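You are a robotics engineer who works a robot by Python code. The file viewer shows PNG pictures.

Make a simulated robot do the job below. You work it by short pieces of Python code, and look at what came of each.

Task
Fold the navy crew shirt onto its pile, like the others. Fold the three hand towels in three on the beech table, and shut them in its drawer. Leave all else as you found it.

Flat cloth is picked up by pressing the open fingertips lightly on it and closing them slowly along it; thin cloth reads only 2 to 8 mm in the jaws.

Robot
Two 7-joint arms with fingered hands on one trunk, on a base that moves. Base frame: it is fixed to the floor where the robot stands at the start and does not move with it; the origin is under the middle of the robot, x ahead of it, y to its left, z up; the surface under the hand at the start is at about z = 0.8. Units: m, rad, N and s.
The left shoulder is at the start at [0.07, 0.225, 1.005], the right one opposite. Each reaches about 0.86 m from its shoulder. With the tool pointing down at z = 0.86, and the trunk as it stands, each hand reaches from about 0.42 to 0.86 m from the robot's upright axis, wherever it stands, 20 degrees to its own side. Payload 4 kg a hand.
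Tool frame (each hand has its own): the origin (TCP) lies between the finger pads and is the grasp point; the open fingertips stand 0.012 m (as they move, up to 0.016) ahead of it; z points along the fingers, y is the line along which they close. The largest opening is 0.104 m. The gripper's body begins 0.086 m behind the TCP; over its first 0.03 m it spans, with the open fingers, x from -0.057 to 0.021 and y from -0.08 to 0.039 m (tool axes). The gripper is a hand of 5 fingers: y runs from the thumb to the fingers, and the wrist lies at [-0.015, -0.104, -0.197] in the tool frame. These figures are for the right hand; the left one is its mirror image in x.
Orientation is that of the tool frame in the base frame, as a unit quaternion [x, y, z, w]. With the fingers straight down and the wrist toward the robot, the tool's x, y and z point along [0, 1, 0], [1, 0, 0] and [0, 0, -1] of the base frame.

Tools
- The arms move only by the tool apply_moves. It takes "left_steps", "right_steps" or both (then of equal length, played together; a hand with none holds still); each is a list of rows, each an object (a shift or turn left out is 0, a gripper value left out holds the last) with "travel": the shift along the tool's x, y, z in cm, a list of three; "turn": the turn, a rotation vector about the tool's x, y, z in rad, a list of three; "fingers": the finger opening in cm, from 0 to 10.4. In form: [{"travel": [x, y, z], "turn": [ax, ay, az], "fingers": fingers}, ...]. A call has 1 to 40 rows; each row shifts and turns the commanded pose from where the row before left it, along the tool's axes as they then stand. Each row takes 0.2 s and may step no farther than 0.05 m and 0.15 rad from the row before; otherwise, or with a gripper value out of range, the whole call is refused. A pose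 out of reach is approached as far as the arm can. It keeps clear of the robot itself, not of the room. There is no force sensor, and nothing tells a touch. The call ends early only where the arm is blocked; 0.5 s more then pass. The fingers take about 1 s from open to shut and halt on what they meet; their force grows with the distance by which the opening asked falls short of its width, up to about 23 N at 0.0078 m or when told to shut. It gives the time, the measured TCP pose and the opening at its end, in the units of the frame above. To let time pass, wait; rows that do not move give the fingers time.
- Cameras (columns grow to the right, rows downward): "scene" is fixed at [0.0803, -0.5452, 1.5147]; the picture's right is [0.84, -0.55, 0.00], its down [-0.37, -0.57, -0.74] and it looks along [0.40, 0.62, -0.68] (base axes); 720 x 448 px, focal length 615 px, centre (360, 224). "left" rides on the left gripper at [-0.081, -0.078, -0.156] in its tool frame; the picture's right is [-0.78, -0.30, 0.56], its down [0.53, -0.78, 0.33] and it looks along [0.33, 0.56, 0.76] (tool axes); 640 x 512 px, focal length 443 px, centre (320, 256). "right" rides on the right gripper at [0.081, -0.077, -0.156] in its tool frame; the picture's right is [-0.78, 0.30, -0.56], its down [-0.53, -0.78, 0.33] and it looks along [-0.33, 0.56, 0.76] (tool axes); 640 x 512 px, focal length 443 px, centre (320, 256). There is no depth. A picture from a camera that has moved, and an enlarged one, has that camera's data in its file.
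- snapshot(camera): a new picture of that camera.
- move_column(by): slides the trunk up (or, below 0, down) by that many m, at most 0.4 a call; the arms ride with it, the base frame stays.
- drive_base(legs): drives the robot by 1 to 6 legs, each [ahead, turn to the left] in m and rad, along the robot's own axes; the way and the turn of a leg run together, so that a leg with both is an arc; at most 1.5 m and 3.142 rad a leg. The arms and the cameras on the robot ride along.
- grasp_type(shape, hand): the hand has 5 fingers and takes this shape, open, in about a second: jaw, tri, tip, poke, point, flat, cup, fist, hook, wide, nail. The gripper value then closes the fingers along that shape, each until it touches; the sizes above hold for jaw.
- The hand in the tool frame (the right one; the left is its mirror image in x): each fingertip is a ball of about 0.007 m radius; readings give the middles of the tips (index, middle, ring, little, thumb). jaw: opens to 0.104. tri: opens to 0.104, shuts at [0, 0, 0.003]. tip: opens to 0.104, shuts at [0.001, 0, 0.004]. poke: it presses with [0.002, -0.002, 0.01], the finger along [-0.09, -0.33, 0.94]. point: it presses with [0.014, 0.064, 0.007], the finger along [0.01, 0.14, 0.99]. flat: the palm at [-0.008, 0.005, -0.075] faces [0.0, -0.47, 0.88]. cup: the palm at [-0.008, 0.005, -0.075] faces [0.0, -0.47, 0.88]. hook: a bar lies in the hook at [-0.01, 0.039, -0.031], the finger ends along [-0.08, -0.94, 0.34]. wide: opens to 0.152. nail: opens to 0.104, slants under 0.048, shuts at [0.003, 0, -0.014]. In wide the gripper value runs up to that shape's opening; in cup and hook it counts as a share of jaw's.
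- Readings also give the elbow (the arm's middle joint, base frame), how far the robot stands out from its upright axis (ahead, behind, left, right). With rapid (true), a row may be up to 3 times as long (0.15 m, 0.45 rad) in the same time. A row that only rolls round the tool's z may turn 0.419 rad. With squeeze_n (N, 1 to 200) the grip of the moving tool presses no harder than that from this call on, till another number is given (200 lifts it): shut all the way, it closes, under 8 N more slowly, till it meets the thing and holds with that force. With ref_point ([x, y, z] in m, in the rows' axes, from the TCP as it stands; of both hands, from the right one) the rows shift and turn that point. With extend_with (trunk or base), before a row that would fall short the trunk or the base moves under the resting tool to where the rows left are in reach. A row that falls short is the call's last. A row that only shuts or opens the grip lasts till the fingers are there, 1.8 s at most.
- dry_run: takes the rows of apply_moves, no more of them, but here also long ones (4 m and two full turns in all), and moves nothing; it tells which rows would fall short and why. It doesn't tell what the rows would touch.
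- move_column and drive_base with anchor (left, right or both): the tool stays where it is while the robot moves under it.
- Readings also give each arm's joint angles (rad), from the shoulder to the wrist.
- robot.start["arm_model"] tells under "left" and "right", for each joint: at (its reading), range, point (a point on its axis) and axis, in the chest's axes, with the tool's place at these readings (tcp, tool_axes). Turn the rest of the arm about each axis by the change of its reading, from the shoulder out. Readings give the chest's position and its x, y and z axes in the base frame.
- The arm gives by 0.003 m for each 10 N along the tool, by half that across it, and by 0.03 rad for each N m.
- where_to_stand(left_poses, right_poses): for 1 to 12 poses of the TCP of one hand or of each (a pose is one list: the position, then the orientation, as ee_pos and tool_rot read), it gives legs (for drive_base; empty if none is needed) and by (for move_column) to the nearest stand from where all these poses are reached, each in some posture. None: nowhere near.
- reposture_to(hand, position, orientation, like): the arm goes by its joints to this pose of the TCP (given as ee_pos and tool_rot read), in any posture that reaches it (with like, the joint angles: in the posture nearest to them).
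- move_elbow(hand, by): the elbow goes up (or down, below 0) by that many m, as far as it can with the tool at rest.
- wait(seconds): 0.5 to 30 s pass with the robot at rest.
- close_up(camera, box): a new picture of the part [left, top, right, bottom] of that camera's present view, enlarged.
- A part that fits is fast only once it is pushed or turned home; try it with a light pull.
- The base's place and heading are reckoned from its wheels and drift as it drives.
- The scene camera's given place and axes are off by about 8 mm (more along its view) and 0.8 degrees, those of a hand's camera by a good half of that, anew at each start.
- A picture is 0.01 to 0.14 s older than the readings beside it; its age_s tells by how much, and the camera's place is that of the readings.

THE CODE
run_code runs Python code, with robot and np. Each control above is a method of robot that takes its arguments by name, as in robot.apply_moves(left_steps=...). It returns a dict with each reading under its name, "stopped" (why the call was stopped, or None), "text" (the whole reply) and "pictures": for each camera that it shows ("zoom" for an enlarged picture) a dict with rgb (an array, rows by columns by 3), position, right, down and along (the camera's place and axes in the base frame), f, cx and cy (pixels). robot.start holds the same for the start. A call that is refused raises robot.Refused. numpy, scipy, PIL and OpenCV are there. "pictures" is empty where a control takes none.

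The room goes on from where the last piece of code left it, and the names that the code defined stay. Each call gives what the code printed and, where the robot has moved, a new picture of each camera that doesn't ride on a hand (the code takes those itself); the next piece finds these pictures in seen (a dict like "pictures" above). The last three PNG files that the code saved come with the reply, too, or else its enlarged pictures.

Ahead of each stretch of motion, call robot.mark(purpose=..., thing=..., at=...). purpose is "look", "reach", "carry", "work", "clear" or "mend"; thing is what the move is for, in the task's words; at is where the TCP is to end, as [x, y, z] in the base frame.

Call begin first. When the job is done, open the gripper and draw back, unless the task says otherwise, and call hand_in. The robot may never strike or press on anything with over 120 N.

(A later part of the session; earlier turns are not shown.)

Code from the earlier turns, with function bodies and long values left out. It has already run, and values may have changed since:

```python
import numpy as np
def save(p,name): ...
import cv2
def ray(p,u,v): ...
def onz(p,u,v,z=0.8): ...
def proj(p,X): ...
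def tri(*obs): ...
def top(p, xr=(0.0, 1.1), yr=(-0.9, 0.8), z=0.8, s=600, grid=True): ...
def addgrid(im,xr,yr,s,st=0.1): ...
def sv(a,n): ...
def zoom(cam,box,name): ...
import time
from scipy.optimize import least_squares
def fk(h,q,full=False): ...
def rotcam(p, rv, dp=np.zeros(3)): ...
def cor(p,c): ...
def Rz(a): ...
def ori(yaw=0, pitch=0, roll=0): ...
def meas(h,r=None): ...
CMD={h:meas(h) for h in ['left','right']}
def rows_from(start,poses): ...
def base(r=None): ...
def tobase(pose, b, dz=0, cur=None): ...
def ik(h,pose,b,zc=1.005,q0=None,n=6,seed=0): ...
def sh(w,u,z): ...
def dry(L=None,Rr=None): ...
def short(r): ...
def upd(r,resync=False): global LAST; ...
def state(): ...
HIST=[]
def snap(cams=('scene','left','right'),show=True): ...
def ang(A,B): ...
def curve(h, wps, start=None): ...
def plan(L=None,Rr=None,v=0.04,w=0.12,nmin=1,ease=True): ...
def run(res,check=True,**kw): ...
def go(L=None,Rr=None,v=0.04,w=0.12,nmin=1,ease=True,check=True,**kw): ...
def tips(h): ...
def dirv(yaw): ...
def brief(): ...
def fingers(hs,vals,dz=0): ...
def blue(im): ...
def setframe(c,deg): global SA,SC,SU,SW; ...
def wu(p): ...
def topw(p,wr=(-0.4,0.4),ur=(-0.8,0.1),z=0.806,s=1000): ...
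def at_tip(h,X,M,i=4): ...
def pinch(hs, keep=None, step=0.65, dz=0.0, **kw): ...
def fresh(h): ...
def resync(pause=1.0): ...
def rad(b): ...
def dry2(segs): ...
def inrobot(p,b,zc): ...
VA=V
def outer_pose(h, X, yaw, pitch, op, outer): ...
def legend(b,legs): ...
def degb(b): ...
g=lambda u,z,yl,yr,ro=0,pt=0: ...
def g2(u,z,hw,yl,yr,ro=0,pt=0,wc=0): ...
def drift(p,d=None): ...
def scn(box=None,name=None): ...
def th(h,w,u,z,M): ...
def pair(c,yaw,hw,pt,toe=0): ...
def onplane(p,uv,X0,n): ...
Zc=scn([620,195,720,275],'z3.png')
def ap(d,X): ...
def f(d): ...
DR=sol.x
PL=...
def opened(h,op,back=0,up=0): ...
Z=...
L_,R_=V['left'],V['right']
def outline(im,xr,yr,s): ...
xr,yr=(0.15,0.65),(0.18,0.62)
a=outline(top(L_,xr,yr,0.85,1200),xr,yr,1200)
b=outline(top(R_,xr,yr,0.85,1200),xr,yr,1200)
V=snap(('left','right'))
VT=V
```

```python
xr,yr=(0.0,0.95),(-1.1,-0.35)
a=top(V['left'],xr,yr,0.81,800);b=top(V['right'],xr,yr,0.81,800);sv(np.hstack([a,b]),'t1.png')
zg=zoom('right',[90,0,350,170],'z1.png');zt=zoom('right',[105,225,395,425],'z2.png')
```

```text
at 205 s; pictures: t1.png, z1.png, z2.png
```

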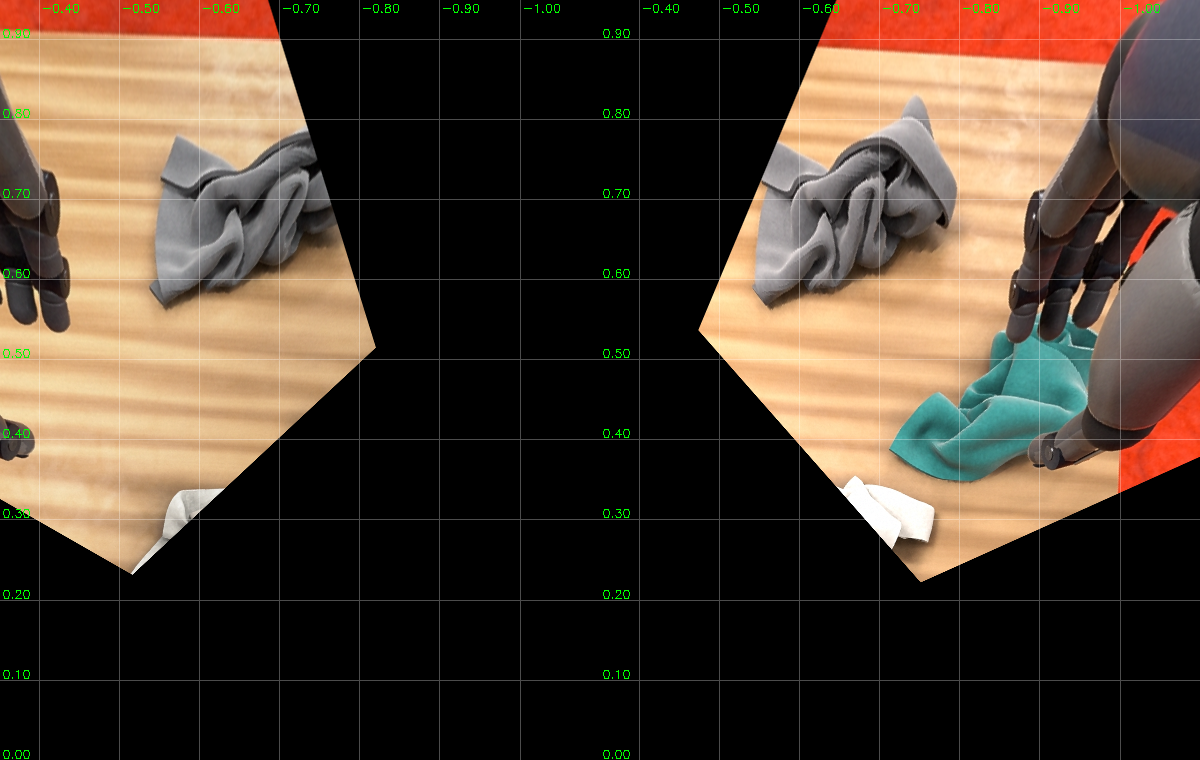

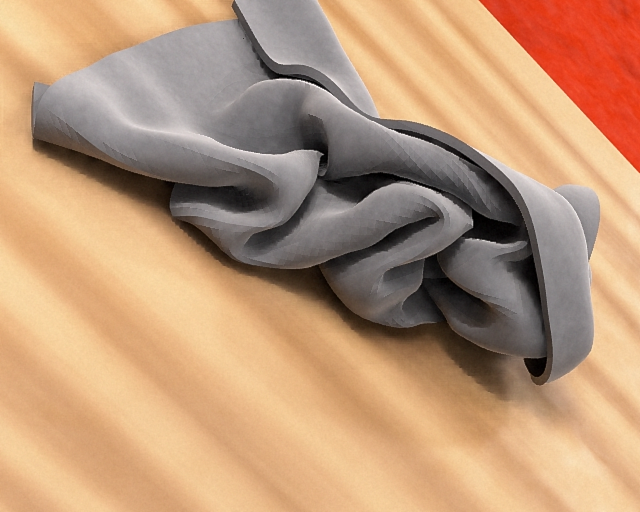

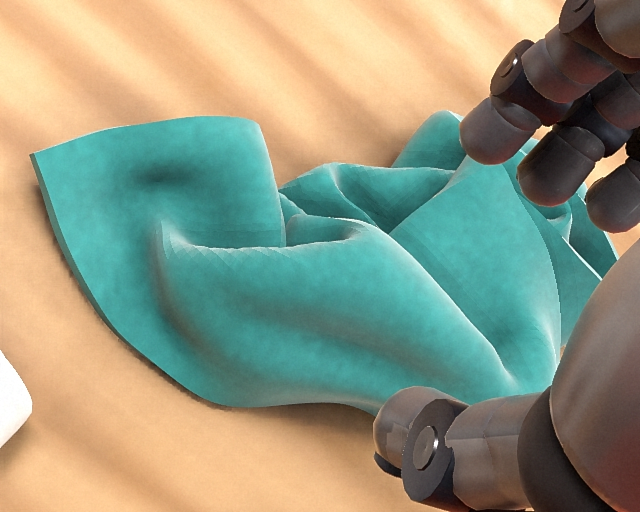

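```python
p=VA['right'];X0=onz(p,0,308);X1=onz(p,330,228);t=(X0-X1)/np.linalg.norm(X0-X1);n=np.array([t[1],-t[0],0]);print(X0,X1,n)
for off in [0.0,0.01]:
    print(off,[onplane(p,uv,X0+off*n,n).round(3).tolist() for uv in [(305,238),(248,271),(0,342),(137,297)]])
p=HIST[0]['right'];X0=onz(p,0,329);X1=onz(p,330,503);t=(X0-X1)/np.linalg.norm(X0-X1);n=np.array([t[1],-t[0],0])
for off in [0.0,0.01]:
    print(off,[onplane(p,uv,X0+off*n,n).round(3).tolist() for uv in [(141,410),(130,423),(238,474)]])
# pole height seen so far
for i in range(len(HIST)-6,len(HIST)):
    if 'right' in HIST[i]: print(i,HIST[i]['right']['position'].round(2),HIST[i]['right']['along'].round(2))
pole=np.array([0.925,-0.185,0])
for i in range(len(HIST)-6,len(HIST)):
    p=HIST[i].get('right')
    if p is not None: print(i,[proj(p,pole+[0,0,z]).round(0).tolist() for z in [1.2,1.4,1.6,1.8]])
```

```text
[ 0.0586211  -0.66359967  0.8       ] [ 0.0447192 -0.8998906  0.8      ] [ 0.99827377 -0.05873223  0.        ]
0.0 [[0.046, -0.885, 0.781], [0.046, -0.882, 0.66], [0.059, -0.656, 0.645], [0.053, -0.757, 0.693]]
0.01 [[0.053, -0.926, 0.721], [0.053, -0.923, 0.578], [0.069, -0.654, 0.559], [0.062, -0.775, 0.617]]
0.0 [[0.066, -0.456, 0.768], [0.065, -0.472, 0.655], [0.057, -0.619, 0.684]]
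0.01 [[0.075, -0.467, 0.707], [0.074, -0.486, 0.579], [0.065, -0.651, 0.612]]
42 [0.42 0.35 1.23] [ 0.95 -0.27 -0.14]
43 [0.25 0.36 1.04] [ 0.95 -0.3  -0.1 ]
44 [0.1  0.36 0.91] [ 0.96 -0.27 -0.03]
45 [0.04 0.35 0.9 ] [ 0.96 -0.27 -0.03]
46 [0.21 0.29 1.18] [ 0.64 -0.22 -0.73]
47 [ 0.23 -0.73  1.18] [ 0.63 -0.26 -0.73]
42 [[558.0, 389.0], [658.0, 280.0], [769.0, 159.0], [891.0, 26.0]]
43 [[541.0, 254.0], [615.0, 162.0], [693.0, 66.0], [775.0, -36.0]]
44 [[523.0, 213.0], [579.0, 134.0], [637.0, 54.0], [696.0, -27.0]]
45 [[508.0, 203.0], [561.0, 128.0], [615.0, 53.0], [670.0, -24.0]]
46 [[829.0, 126.0], [1138.0, -3.0], [1797.0, -277.0], [4185.0, -1271.0]]
47 [[102.0, -1018.0], [234.0, -2589.0], [-5498.0, 65474.0], [-261.0, 3288.0]]
at 205 s; pictures: none, as the robot has not moved
```

```python
L_,R_=VT['left'],VT['right']
print('edges',onz(L_,345,0).round(3),onz(L_,192,165).round(3),onz(R_,310,0).round(3),onz(R_,440,170).round(3),'end',onz(R_,365,457).round(3),onz(R_,347,511).round(3))
print('c2',tri((L_,328,122),(R_,186,0)),'c1',tri((L_,369,184),(R_,103,35)))
legs=[[0,0.95],[0.345,0],[0,-1.42]];print(degb(legend(base(),legs)))
robot.mark(purpose='reach',thing='grey hand towel',at=[0.72,-0.55,0.83])
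r=upd(robot.drive_base(legs=legs));resync(1.0);state()
V=snap(('left','right'))
```

```text
edges [ 0.917 -0.705  0.8  ] [ 0.936 -0.341  0.8  ] [ 0.966 -0.642  0.8  ] [ 0.881 -0.983  0.8  ] end [ 0.39  -1.007  0.8  ] [ 0.337 -1.005  0.8  ]
c2 (array([ 0.72084758, -0.55361259,  0.81361198]), [array([-0.1, -0.1]), array([-0.1,  0.2])]) c1 (array([ 0.59919057, -0.53576777,  0.80094908]), [array([0.6, 0.6]), array([ 0.6, -0.7])])
(np.float64(-0.035), np.float64(-0.373), np.float64(-30.8))
left pos [ 0.5701 -0.4688  1.0292] err [0. 0. 0.] rerr [0. 0. 0.] w 0.0474 q [ 1.66  0.9  -1.33  1.85  1.21 -1.37  0.82] elb [0.439, -0.096, 1.133]
right pos [ 0.4274 -0.7539  1.0308] err [0. 0. 0.] rerr [ 0. -0.  0.] w 0.0483 q [ 1.36  0.56 -0.92  1.8   0.94 -1.67  0.77] elb [0.094, -0.883, 1.058]
base [-0.0367, -0.3742, -0.488] chest [-0.0372, -0.3756, 1.1074] t 213.3
at 213 s; pictures: scene, left.png, right.png
```

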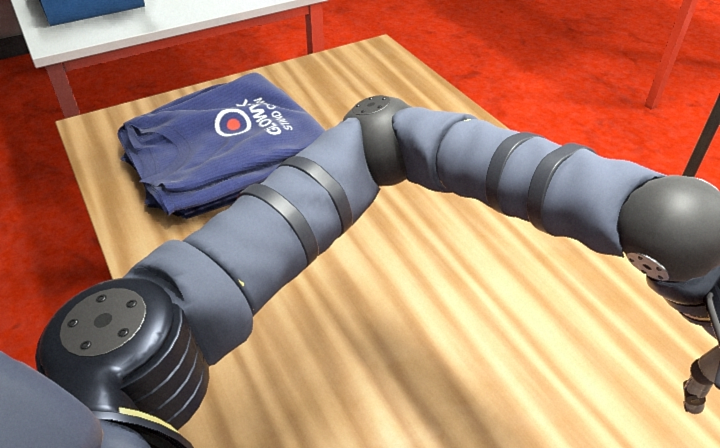

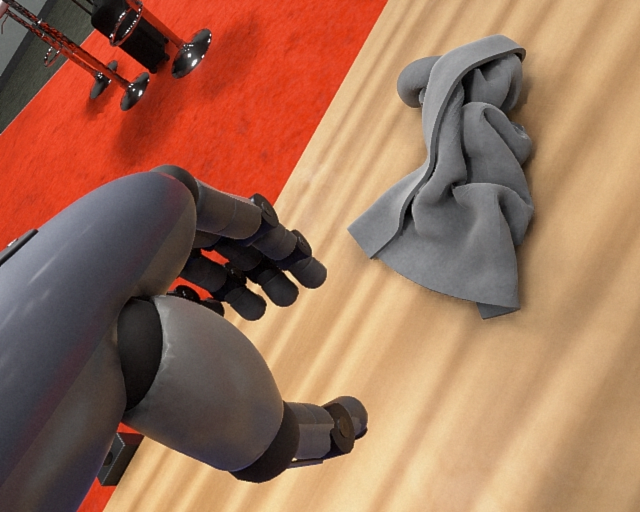

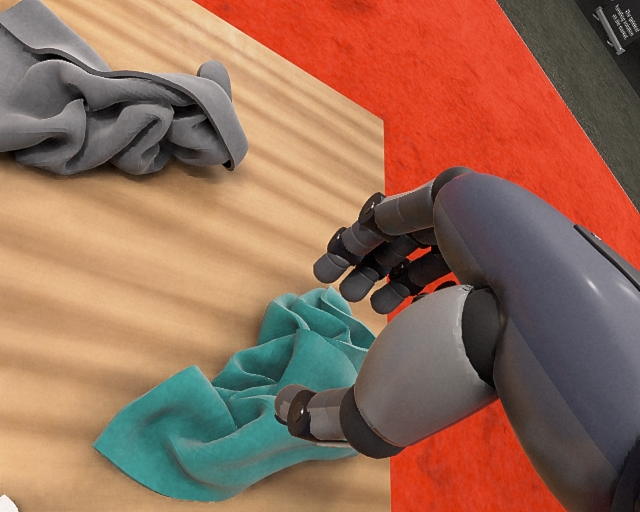

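```python
VG=V
z1=zoom('left',[335,170,545,338],'z1.png');z2=zoom('left',[380,20,550,200],'z2.png')
xr,yr=(0.5,0.9),(-0.85,-0.45)
sv(top(V['left'],xr,yr,0.806,1800),'t1.png')
print('c2',tri((V['left'],373,258),(V['right'],24,14)))
print('table corner',onz(V['right'],384,120).round(3),onz(V['right'],391,511).round(3),onz(V['left'],387,0).round(3),onz(V['left'],108,511).round(3))
```

```text
c2 (array([ 0.75070318, -0.5548463 ,  0.79523861]), [array([-6.4, -9.3]), array([-11. ,   7.8])])
table corner [ 0.903 -1.022  0.8  ] [ 0.357 -1.004  0.8  ] [ 0.918 -0.898  0.8  ] [ 0.922 -0.117  0.8  ]
at 213 s; pictures: z1.png, z2.png, t1.png
```

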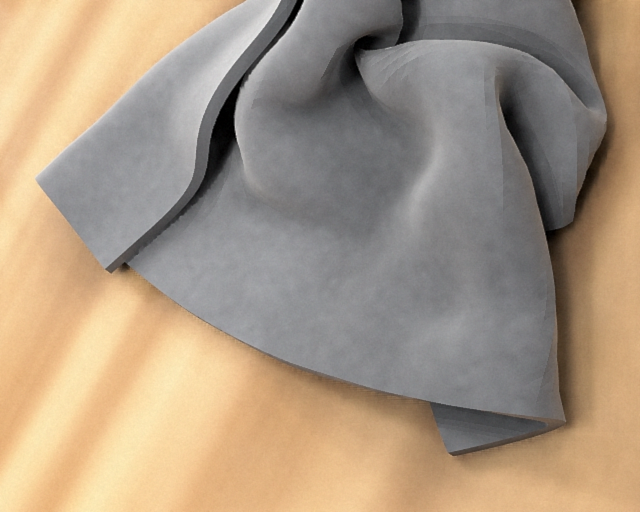

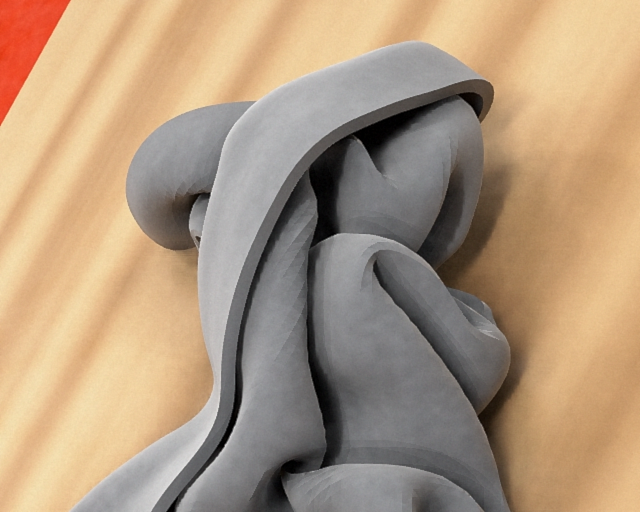

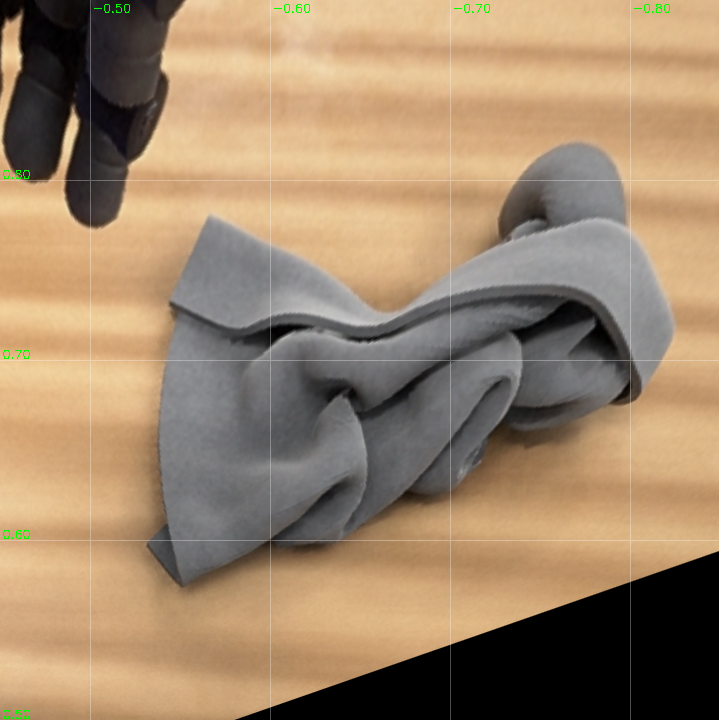

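```python
for z in [0.808,0.813,0.818]: print(z,[onz(z1,*uv,z).round(3)[:2].tolist() for uv in [(107,270),(160,222),(197,160),(37,180)]])
c2=onz(z1,107,270,0.813)
e=dirv(-112);nrm=dirv(-22)
pL,ML=outer_pose('left',np.r_[(c2+0.025*e-0.011*nrm)[:2],0.813],-22,3,3.4,'thumb')
r=go([(pL+[-0.01,0.005,0.09],ML,3.4),(pL+[0,0,0.04],ML,3.4)]);state()
if r:
    V=snap(('left',));z3=zoom('left',[260,230,480,406],'z1.png')
```

```text
0.808 [[0.731, -0.544], [0.72, -0.566], [0.718, -0.591], [0.778, -0.566]]
0.813 [[0.727, -0.543], [0.717, -0.565], [0.715, -0.589], [0.774, -0.564]]
0.818 [[0.723, -0.542], [0.713, -0.564], [0.711, -0.588], [0.769, -0.563]]
left pos [ 0.7296 -0.5702  0.8561] err [ 0.1  0.9 -1. ] rerr [0.    0.002 0.002] w 0.0339 q [ 1.42  0.4  -1.47  0.95  0.96 -1.    0.81] elb [0.454, -0.258, 1.064]
right pos [ 0.4274 -0.7545  1.0304] err [ 0.  -0.6 -0.4] rerr [-0.002  0.001 -0.002] w 0.0483 q [ 1.36  0.56 -0.92  1.8   0.94 -1.67  0.77] elb [0.095, -0.883, 1.058]
base [-0.0367, -0.3742, -0.488] chest [-0.0376, -0.376, 1.1074] t 215.6
at 216 s; pictures: scene, left.png, z1.png
```

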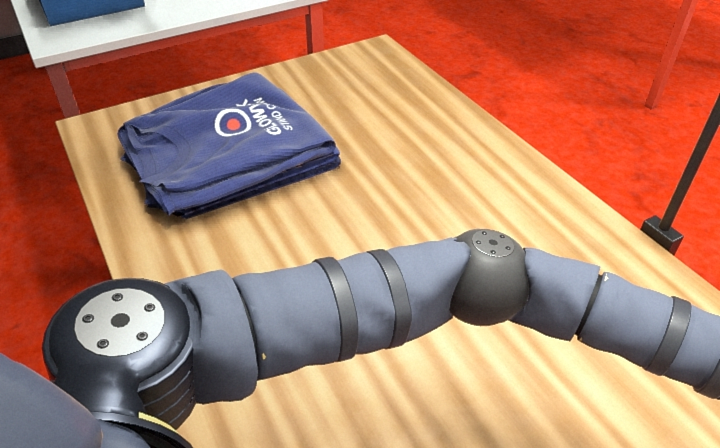

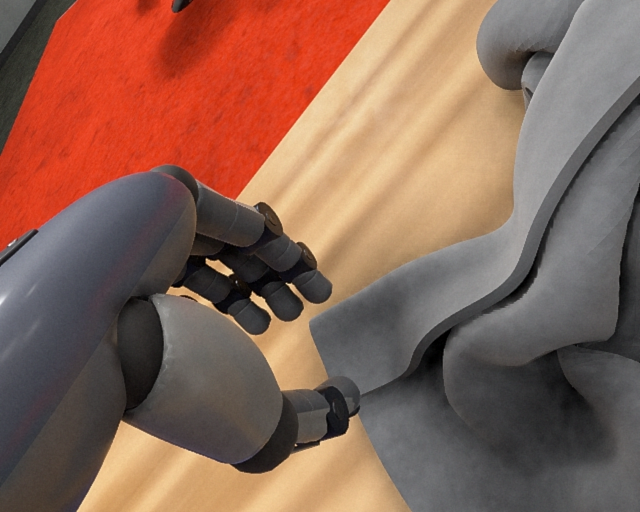

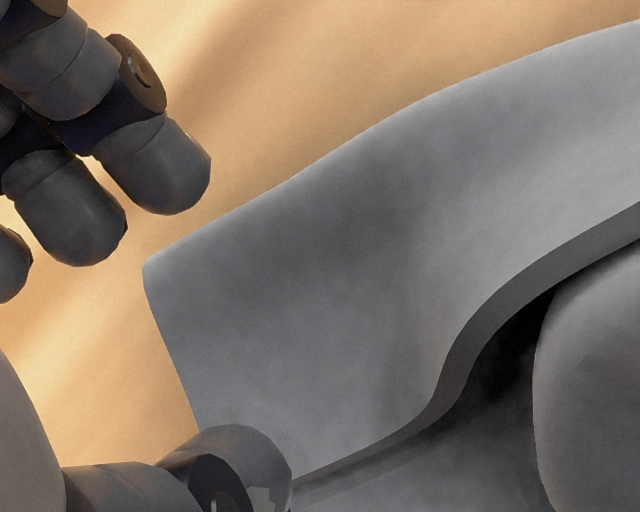

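```python
print(tri((z1,37,180),(z3,145,263)));print(tri((z1,193,180),(z3,433,400)))
print([onz(z3,*uv,0.811).round(3)[:2].tolist() for uv in [(295,480),(370,446),(433,400),(200,425),(145,263)]])
print([onz(V['left'],*uv,0.805).round(3)[:2].tolist() for uv in [(360,416),(411,511)]])
print(tips('left').round(3))
```

```text
(array([ 0.76627393, -0.5624646 ,  0.82217665]), [array([-1.2, -0.3]), array([1.8, 1.2])])
(array([ 0.7092063 , -0.58132368,  0.81679563]), [array([1.2, 0.1]), array([-2.7, -0.7])])
[[0.721, -0.554], [0.715, -0.568], [0.712, -0.581], [0.742, -0.547], [0.776, -0.559]]
[[0.718, -0.545], [0.672, -0.536]]
[[ 0.749 -0.584  0.853]
 [ 0.756 -0.569  0.853]
 [ 0.763 -0.554  0.858]
 [ 0.77  -0.541  0.87 ]
 [ 0.707 -0.56   0.852]]
at 216 s; pictures: none, as the robot has not moved
```

```python
pL,ML=outer_pose('left',[0.704,-0.564,0.8115],-22,5,3.4,'thumb')
r=go([(pL,ML)],v=0.015);brief()
V=snap(('left',),show=False);zoom('left',[260,230,480,406],'z1.png')
robot.mark(purpose='work',thing='grey hand towel (pick up a corner and shake it out)',at=[0.55,-0.35,1.2])
pinch(['left'],{'left':0.8},step=0.5);brief()
zoom('left',[260,230,480,406],'z2.png')
```

```text
l cmdz 0.8164 err [-0.3  0.4  1.4] rerr [0. 4. 1.] w 0.0340 tipz [0.8088 0.8101 0.8132 0.8055] tooltipz [ 4.   2.6 -0.4  3.2]
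r cmdz 1.0308 err [-0.5 -0.2  0.1] rerr [-1. -0. -0.] w 0.0483 tipz [1.0217 1.0208 1.0254 1.0194] tooltipz [3.9 4.7 0.1 2.8]
l cmdz 0.8164 err [-0.5  0.5  1.4] rerr [-1.  2.  1.] w 0.0065 tipz [0.8076 0.8077 0.8109 0.81  ] tooltipz [4.3 4.1 0.4 0.4]
r cmdz 1.0308 err [-0.6 -0.3  0. ] rerr [-1. -0. -0.] w 0.0483 tipz [1.0216 1.0207 1.0253 1.0193] tooltipz [3.9 4.7 0.1 2.8]
at 219 s; pictures: scene, z1.png, z2.png
```

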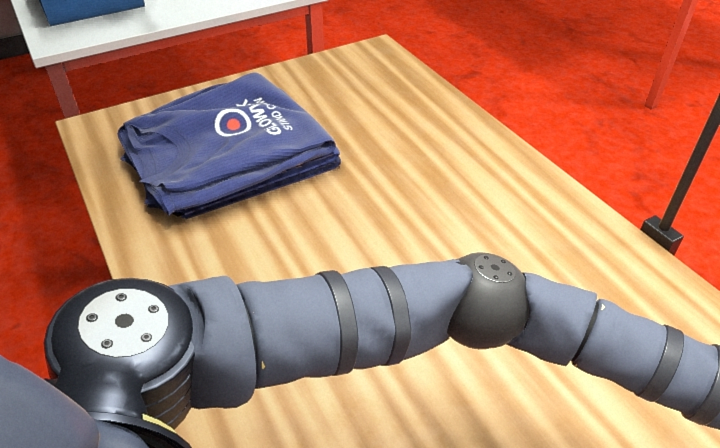

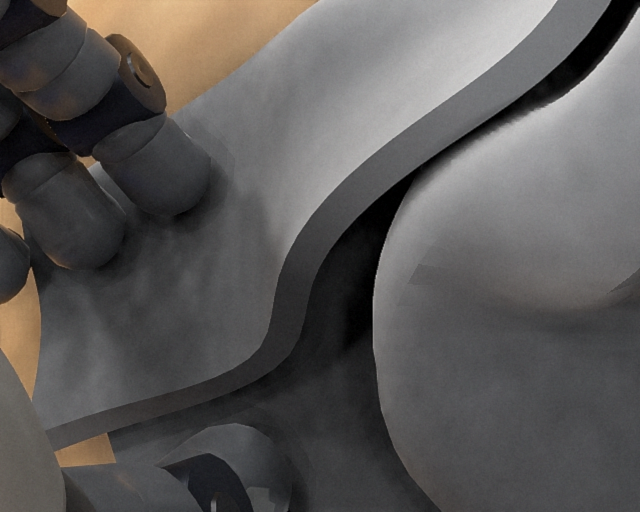

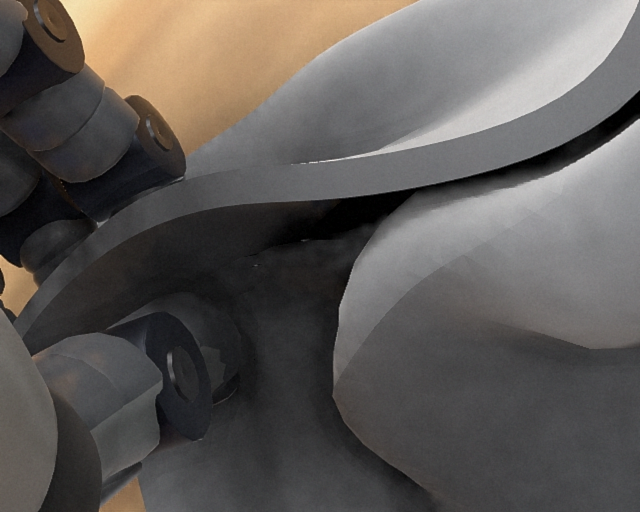

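```python
def rel(x,y,z,b=None):
    b=base() if b is None else b
    return Rz(b[2])@np.array([x,y,z])+[b[0],b[1],0]
def hd(): return np.degrees(base()[2])
def torel(X):
    b=base();return (Rz(-b[2])@(np.array(X)-[b[0],b[1],0])).round(3)
p0=CMD['left'][0];H_=hd()
r=go([(p0+[-0.003,0.002,0.05],ori(-22,5)),(p0+[-0.06,0.04,0.22],ori(-26,18)),(rel(0.6,0.17,1.27),ori(H_-10,42))],
     [(rel(0.53,-0.17,1.04),ori(H_+25,25),6.0),(rel(0.5,-0.15,1.06),ori(H_+35,45),6.0)],v=0.035);state()
if r: V=snap(('left','right'))
```

```text
left pos [ 0.5734 -0.5064  1.2689] err [ 0.4 -1.  -1.1] rerr [ 0.004  0.002 -0.001] w 0.0032 q [ 1.9   0.86 -1.18  1.9   0.92 -1.21  0.92] elb [0.43, -0.099, 1.188]
right pos [ 0.3349 -0.7418  1.0593] err [ 0.3 -0.7 -0.7] rerr [-0.002  0.002 -0.003] w 0.0598 q [ 0.71  1.17 -0.52  2.4   0.77 -0.68  0.7 ] elb [-0.13, -0.921, 1.013]
base [-0.0367, -0.3742, -0.488] chest [-0.0373, -0.3761, 1.1074] t 223.9
at 225 s; pictures: scene, left.png, right.png
```

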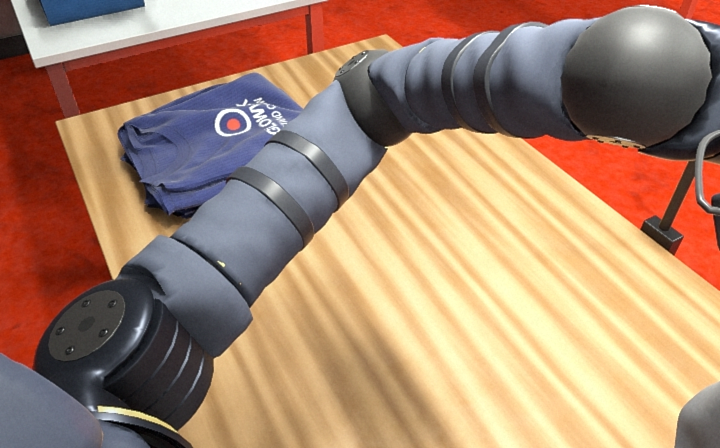

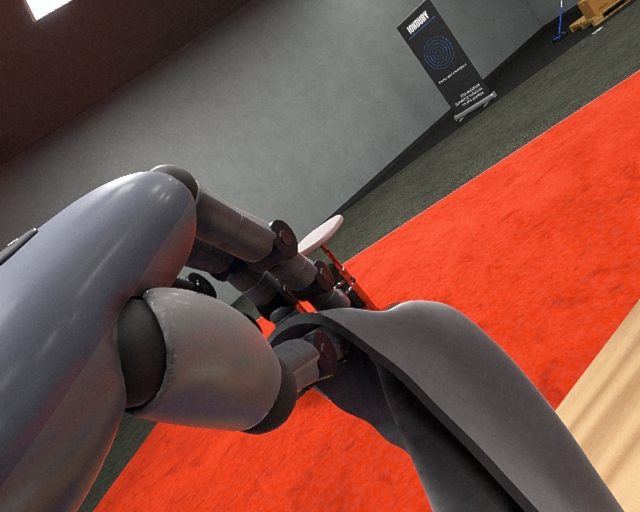

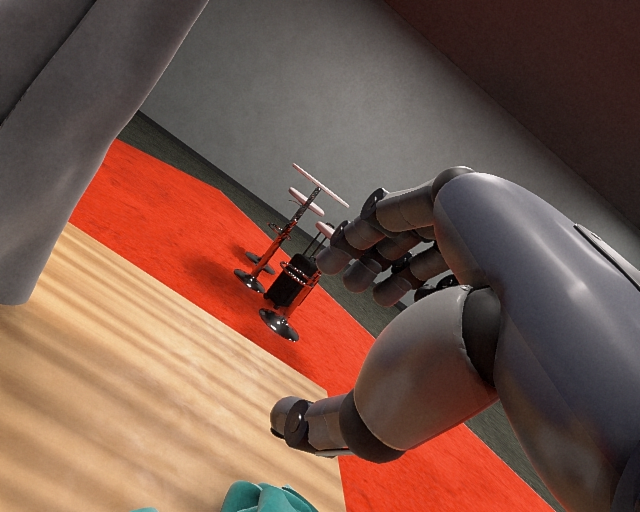

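```python
legs=[[-0.13,0.0],[-0.03,0.46]];print(degb(legend(base(),legs)))
r=upd(robot.drive_base(legs=legs));resync(2.0);state()
V=snap(('left','right'))
```

```text
(np.float64(-0.18), np.float64(-0.306), np.float64(-1.6))
left pos [ 0.4261 -0.1606  1.2694] err [0. 0. 0.] rerr [0. 0. 0.] w 0.0022 q [ 1.9   0.86 -1.18  1.9   0.91 -1.22  0.93] elb [0.122, 0.144, 1.189]
right pos [ 0.3141 -0.4768  1.0592] err [0. 0. 0.] rerr [0. 0. 0.] w 0.0598 q [ 0.71  1.17 -0.52  2.4   0.77 -0.68  0.7 ] elb [-0.026, -0.839, 1.013]
base [-0.1777, -0.3086, -0.04] chest [-0.1794, -0.308, 1.1074] t 232.1
at 236 s; pictures: scene, left.png, right.png
```

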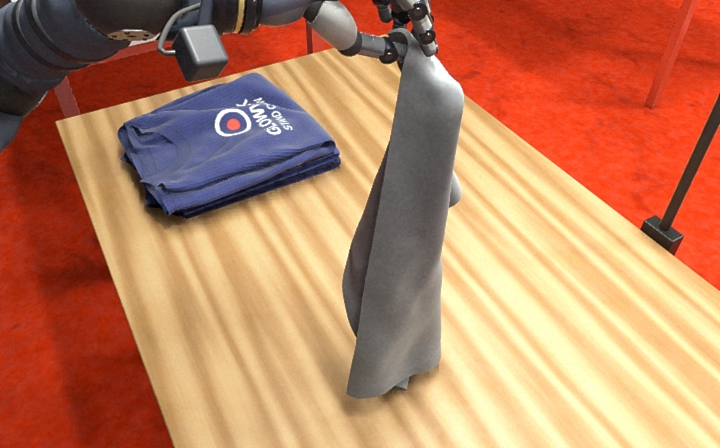

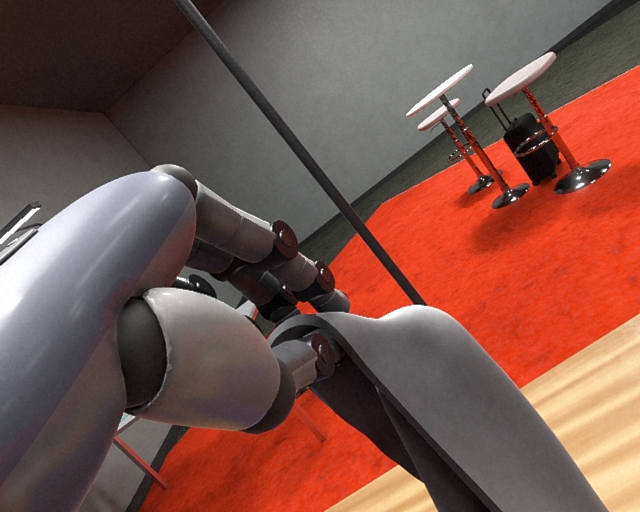

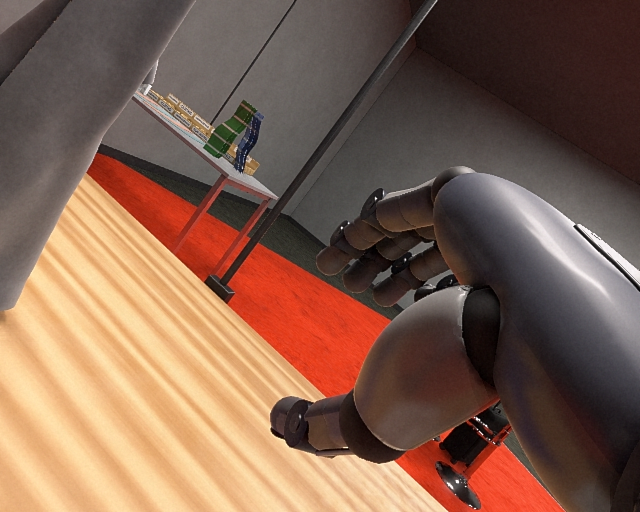

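```python
H_=hd()
robot.mark(purpose='reach',thing='grey hand towel (second corner)',at=rel(0.56,-0.08,1.04).tolist())
r=go([(rel(0.59,0.12,1.32),ori(H_-40,42)),(rel(0.56,0.03,1.32),ori(H_-92,42))],[(rel(0.51,-0.18,1.05),ori(H_+55,52),6.0)],v=0.03,w=0.09);state()
if r:
    time.sleep(2);V=snap(('left','right'))
```

```text
left pos [ 0.3853 -0.3007  1.3195] err [ 2.2  0.3 -0.5] rerr [-0.001  0.003  0.005] w 0.0018 q [ 1.76  0.34 -0.74  0.92  2.22 -1.42 -0.7 ] elb [0.21, -0.001, 1.181]
right pos [ 0.3249 -0.5081  1.0505] err [0.2 0.8 0.5] rerr [0.002 0.005 0.004] w 0.0598 q [ 0.54  1.24 -0.43  2.08  2.27 -0.41 -0.85] elb [-0.055, -0.847, 1.017]
base [-0.1777, -0.3086, -0.04] chest [-0.1791, -0.3084, 1.1072] t 241.9
at 243 s; pictures: scene, left.png, right.png
```

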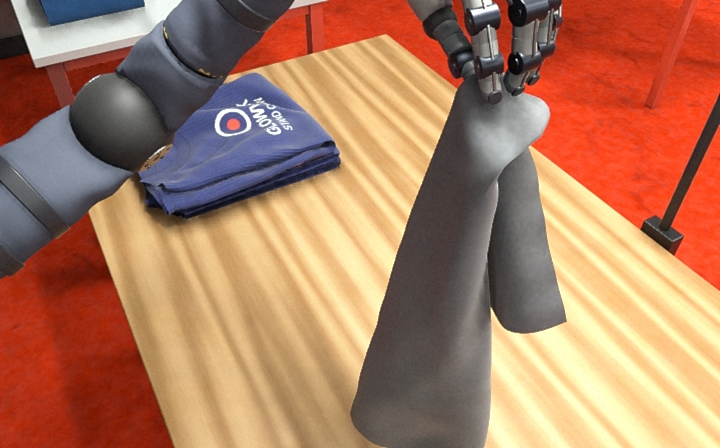

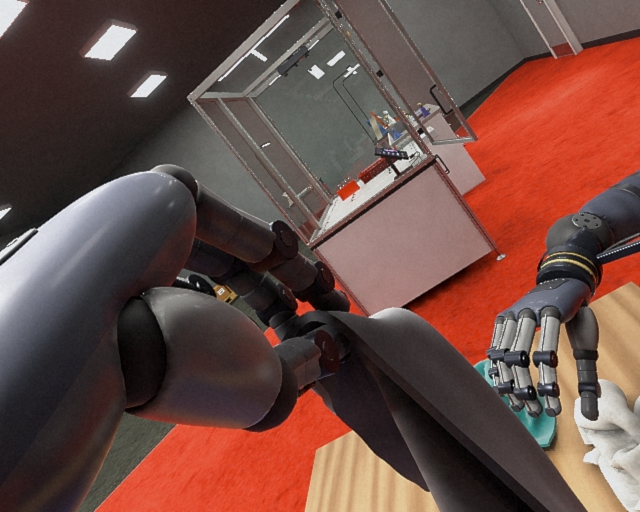

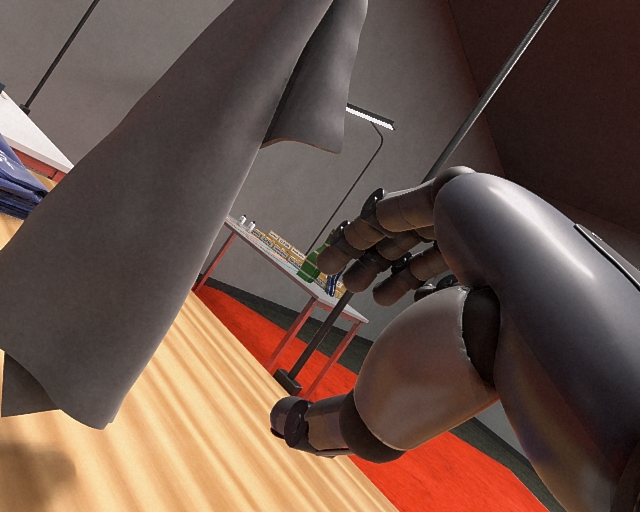

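```python
Z=scn([410,0,570,120],'z1.png');zr=zoom('right',[250,80,375,180],'z2.png');Z2=scn([470,230,630,350],'z3.png')
zc=robot.close_up(camera='right',box=[260,355,320,403])['pictures']['zoom'];save(zc,'z4.png')
print(proj(drift(Z),tips('left')).round(0))
```

```text
[[447. 298.]
 [528. 256.]
 [584. 228.]
 [635. 144.]
 [410. 290.]]
at 243 s; pictures: z2.png, z3.png, z4.png
```

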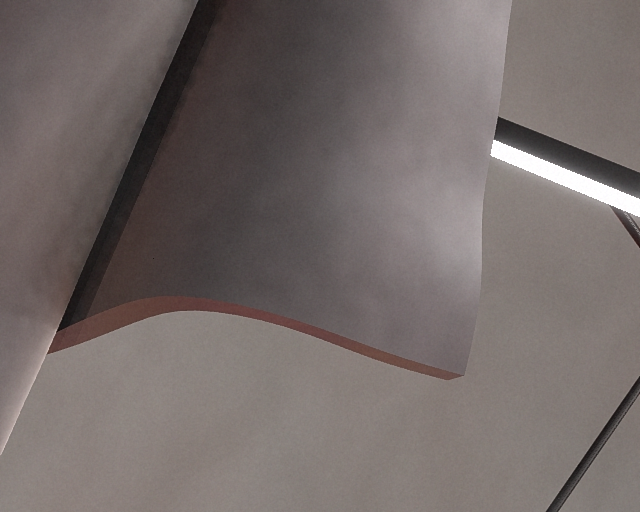

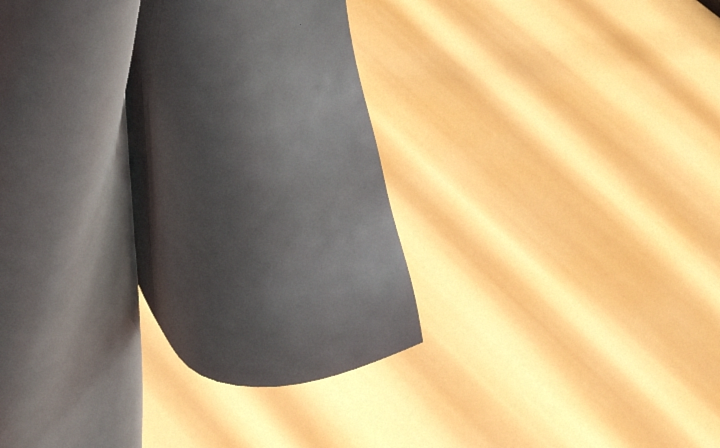

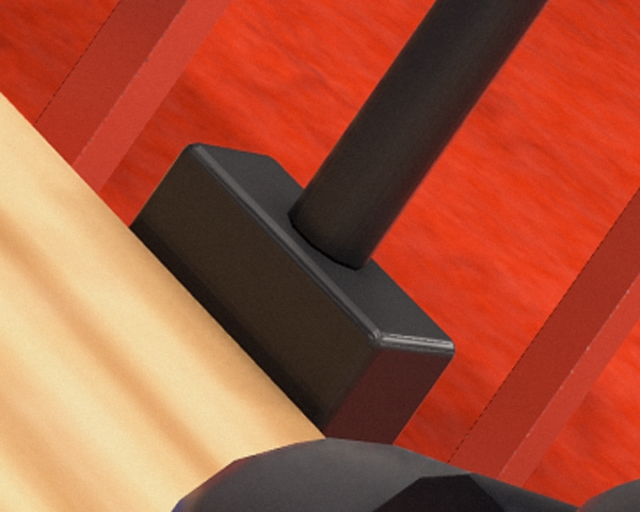

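View /workdir/runs/start0/z1.png

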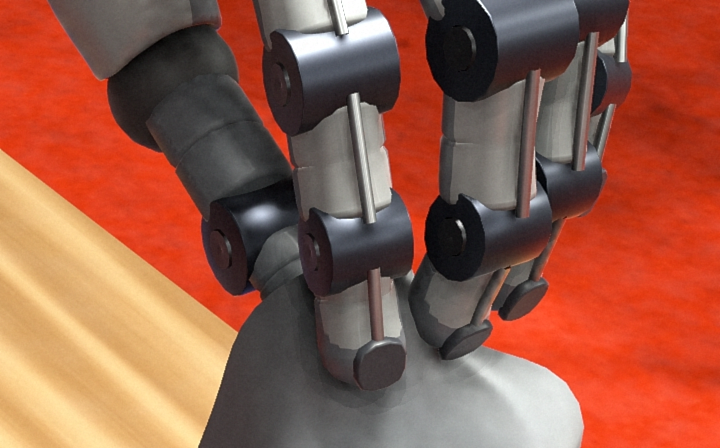

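```python
CL_W=[onz(Zc,273,195),onz(Zc,433,316)]
T_=tips('left')
def f(d):
    r_=[(proj(drift(Z,d),T_[[0,1]])-[[358,345],[448,308]]).ravel()/12]
    r_.append((proj(zc,np.array([ap(d,CL_W[0]),ap(d,CL_W[1])]))-[[132,228],[327,436]]).ravel()/25)
    r_.append([(d[2]-DR[2])/0.03])
    return np.concatenate(r_)
sol=least_squares(f,DR);print(DR,sol.x,sol.fun.round(1));DR=sol.x
Z2d=drift(Z2)
X,e=tri((Z2d,423,342),(zr,464,376));print('corner',X.round(3),torel(X),e,np.linalg.norm(X-CMD['left'][0]))
def edge3d(pa,pts_a,pb,poly_b):
    # for points in picture a, find where their rays meet the polyline in picture b
    out=[];pb_=np.array(poly_b,float)
    dense=np.concatenate([np.linspace(pb_[i],pb_[i+1],40) for i in range(len(pb_)-1)])
    for uv in pts_a:
        o,d=ray(pa,*uv);ts=np.linspace(0.1,1.2,2200);Xs=o+ts[:,None]*d;q=proj(pb,Xs)
        D=np.linalg.norm(q[:,None]-dense[None],axis=2).min(1);k=D.argmin();out.append((Xs[k],D[k]))
    return out
for X_,d in edge3d(Z2d,[(410,270),(385,185),(365,95),(347,5)],zr,[(464,376),(481,290),(484,205),(492,150),(512,0)]): print('short edge',torel(X_),round(d,1))
for X_,d in edge3d(Z2d,[(370,363),(310,380),(260,386),(200,375)],zr,[(464,376),(340,342),(260,313),(180,300),(120,315),(50,345)]): print('long edge',torel(X_),round(d,1))
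c1=X
```

```text
[0.03695457 0.00089997 0.01771848] [0.06295976 0.00932033 0.00563641] [ 0.1  0.4 -0.3 -0.3 -0.2  0.3 -0.4  0.1 -0.4]
corner [ 0.425 -0.38   1.148] [ 0.605 -0.047  1.148] [array([10.4,  1.7]), array([-11.8,  -6.5])] 0.19359886874119367
short edge [ 0.598 -0.041  1.169] 1.1
short edge [ 0.595 -0.032  1.186] 0.9
short edge [ 0.596 -0.021  1.201] 3.7
short edge [ 0.606 -0.005  1.206] 35.5
long edge [ 0.594 -0.042  1.143] 0.7
long edge [ 0.584 -0.037  1.139] 0.9
long edge [ 0.577 -0.031  1.135] 0.9
long edge [ 0.573 -0.019  1.128] 0.9
at 243 s; pictures: none, as the robot has not moved
```

```python
def frame(y,z):
    z=np.array(z,float);z/=np.linalg.norm(z);y=np.array(y,float);y-=z*(y@z);y/=np.linalg.norm(y);return np.array([np.cross(y,z),y,z]).T
def relv(v): return Rz(base()[2])@np.array(v,float)
def unit(v): v=np.array(v,float);return v/np.linalg.norm(v)
es=unit(relv([-0.24,0.36,0.90]));el=unit(relv([-0.84,0.40,-0.36]))
G=c1+0.026*es+0.022*el
MR=frame(relv([0.80,0.58,-0.1]),relv([-0.52,0.62,-0.55]))
pre=G-0.075*MR[:,2]
r=go(None,[(rel(0.58,-0.17,1.14),ori(hd()+45,25,25),6.0),(pre,MR,6.0)],v=0.035);state()
if r:
    V=snap(('right',));Z2=drift(scn([430,150,710,380],'z3.png'))
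```

```text
left pos [ 0.3853 -0.2997  1.3199] err [ 2.2  1.3 -0.1] rerr [-0.001  0.003  0.005] w 0.0016 q [ 1.76  0.34 -0.74  0.92  2.22 -1.42 -0.7 ] elb [0.21, -0.001, 1.181]
right pos [ 0.4385 -0.4082  1.2061] err [0.1 1.6 0.3] rerr [-0.003  0.004  0.004] w 0.06 q [ 1.74  0.36 -1.    0.7   2.1  -1.57  0.31] elb [0.186, -0.649, 1.169]
base [-0.1777, -0.3086, -0.04] chest [-0.179, -0.3081, 1.1066] t 246.6
at 247 s; pictures: scene, right.png, z3.png
```

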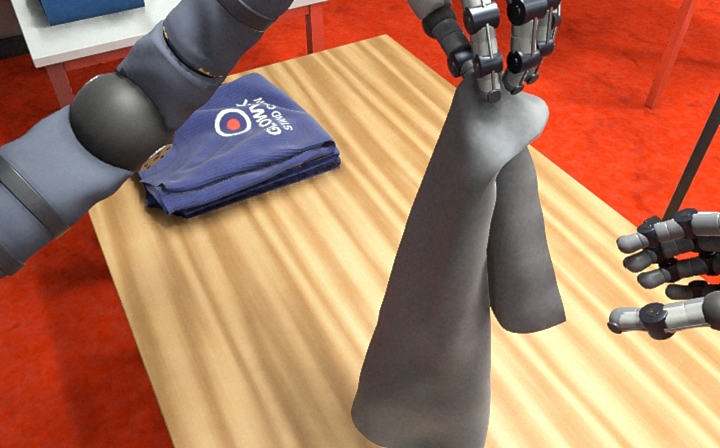

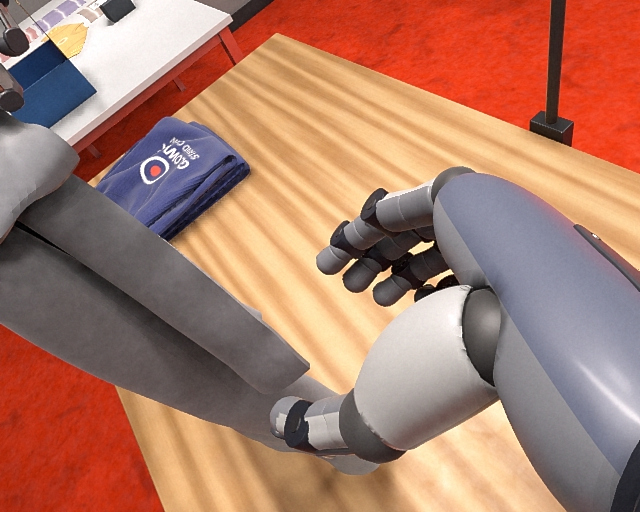

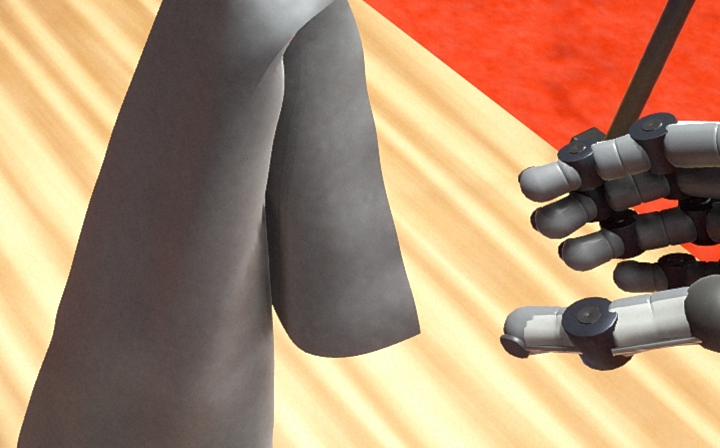

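```python
zr2=zoom('right',[210,280,360,400],'z1.png')
print(proj(Z2,tips('right')).round(0))
X,e=tri((V['right'],310,365),(zr,464,376));print(torel(X),e)
X2,e=tri((V['right'],310,365),(Z2,420,333));print(torel(X2),e)
print(torel(c1),proj(zr2,c1),proj(zr2,G))
```

```text
[[549. 192.]
 [563. 229.]
 [591. 263.]
 [643. 284.]
 [542. 344.]]
[ 0.607 -0.048  1.149] [array([-0.4, -0.1]), array([0.6, 1.3])]
[ 0.607 -0.043  1.142] [array([-0.9, -1.3]), array([1. , 2.1])]
[ 0.605 -0.047  1.148] [408.75707912 373.68750913] [143.97755689 368.9374898 ]
at 247 s; pictures: z1.png
```

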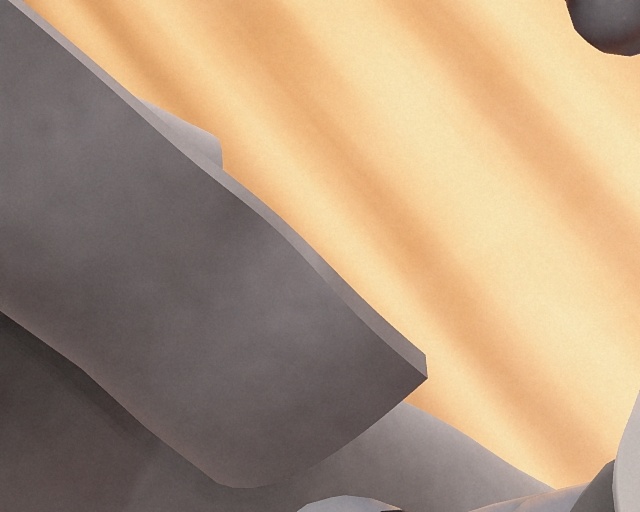

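```python
G=X+0.025*es+0.019*el
r=go(None,[(G+0.003*MR[:,2],MR,4.6)],v=0.02)
zoom('right',[210,220,430,440],'z1.png')
r=run({'right':[(CMD['right'][0],MR,f) for f in [3.0,1.5,0.0]]+[(CMD['right'][0],MR,None)]},check=False);state()
zoom('right',[210,220,430,440],'z2.png')
```

```text
left pos [ 0.3852 -0.3     1.3199] err [ 2.1  1.  -0.1] rerr [-0.001  0.003  0.005] w 0.0016 q [ 1.76  0.34 -0.74  0.92  2.22 -1.42 -0.7 ] elb [0.21, -0.001, 1.181]
right pos [ 0.4044 -0.3609  1.1631] err [0.2 0.2 0.6] rerr [-0.001  0.001  0.002] w 0.009 q [ 1.6   0.47 -1.02  1.11  2.09 -1.36  0.48] elb [0.179, -0.681, 1.126]
base [-0.1777, -0.3086, -0.04] chest [-0.1791, -0.3083, 1.1075] t 250.4
at 251 s; pictures: scene, z1.png, z2.png
```

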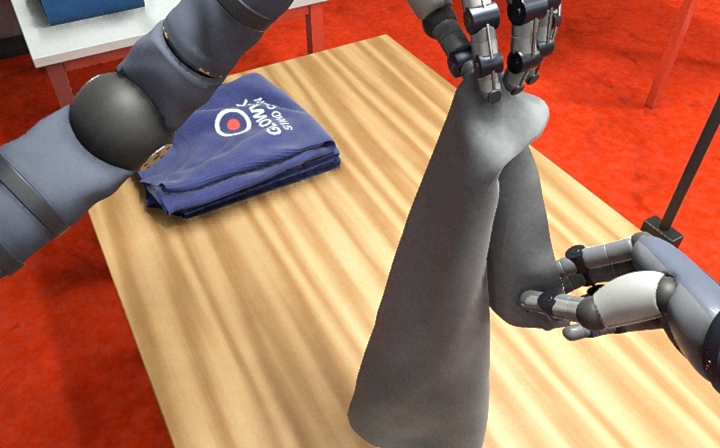

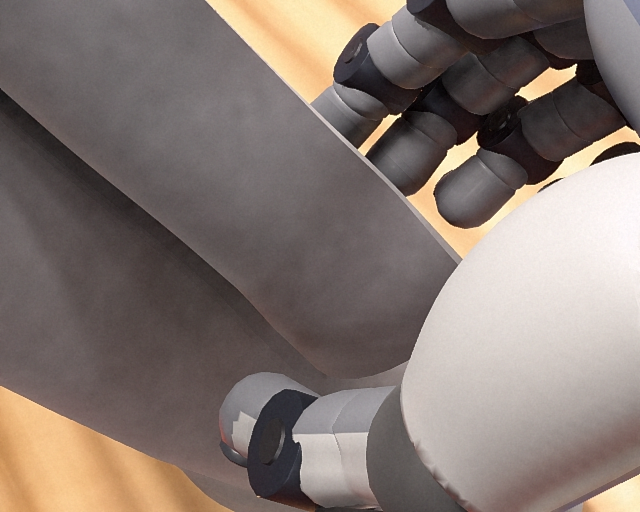

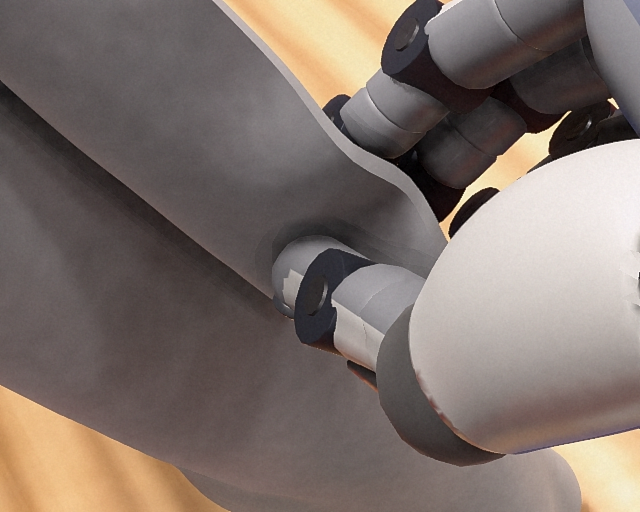

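```python
H_=hd()
robot.mark(purpose='work',thing='grey hand towel (spread it and lay it flat)',at=rel(0.6,-0.07,1.31).tolist())
r=go([(rel(0.58,0.10,1.32),ori(H_-82,40)),(rel(0.60,0.145,1.31),ori(H_-72,38))],[(rel(0.60,-0.075,1.24),ori(H_+15,20,28)),(rel(0.60,-0.065,1.31),ori(H_,38,5))],v=0.03,w=0.1);state()
if r:
    time.sleep(2);V=snap(('left','right'))
```

```text
left pos [ 0.4296 -0.1859  1.3095] err [ 2.   1.8 -0.5] rerr [-0.002  0.002  0.003] w 0.0004 q [ 1.78  0.59 -0.82  1.02  2.11 -1.36 -0.59] elb [0.179, 0.075, 1.179]
right pos [ 0.4198 -0.3968  1.3106] err [0.6 0.7 0.6] rerr [-0.001 -0.003  0.002] w 0.0 q [ 2.13  0.51 -1.34  1.68  0.94 -1.41  1.18] elb [0.127, -0.689, 1.269]
base [-0.1777, -0.3086, -0.04] chest [-0.1791, -0.3081, 1.1077] t 255.6
at 258 s; pictures: scene, left.png, right.png
```

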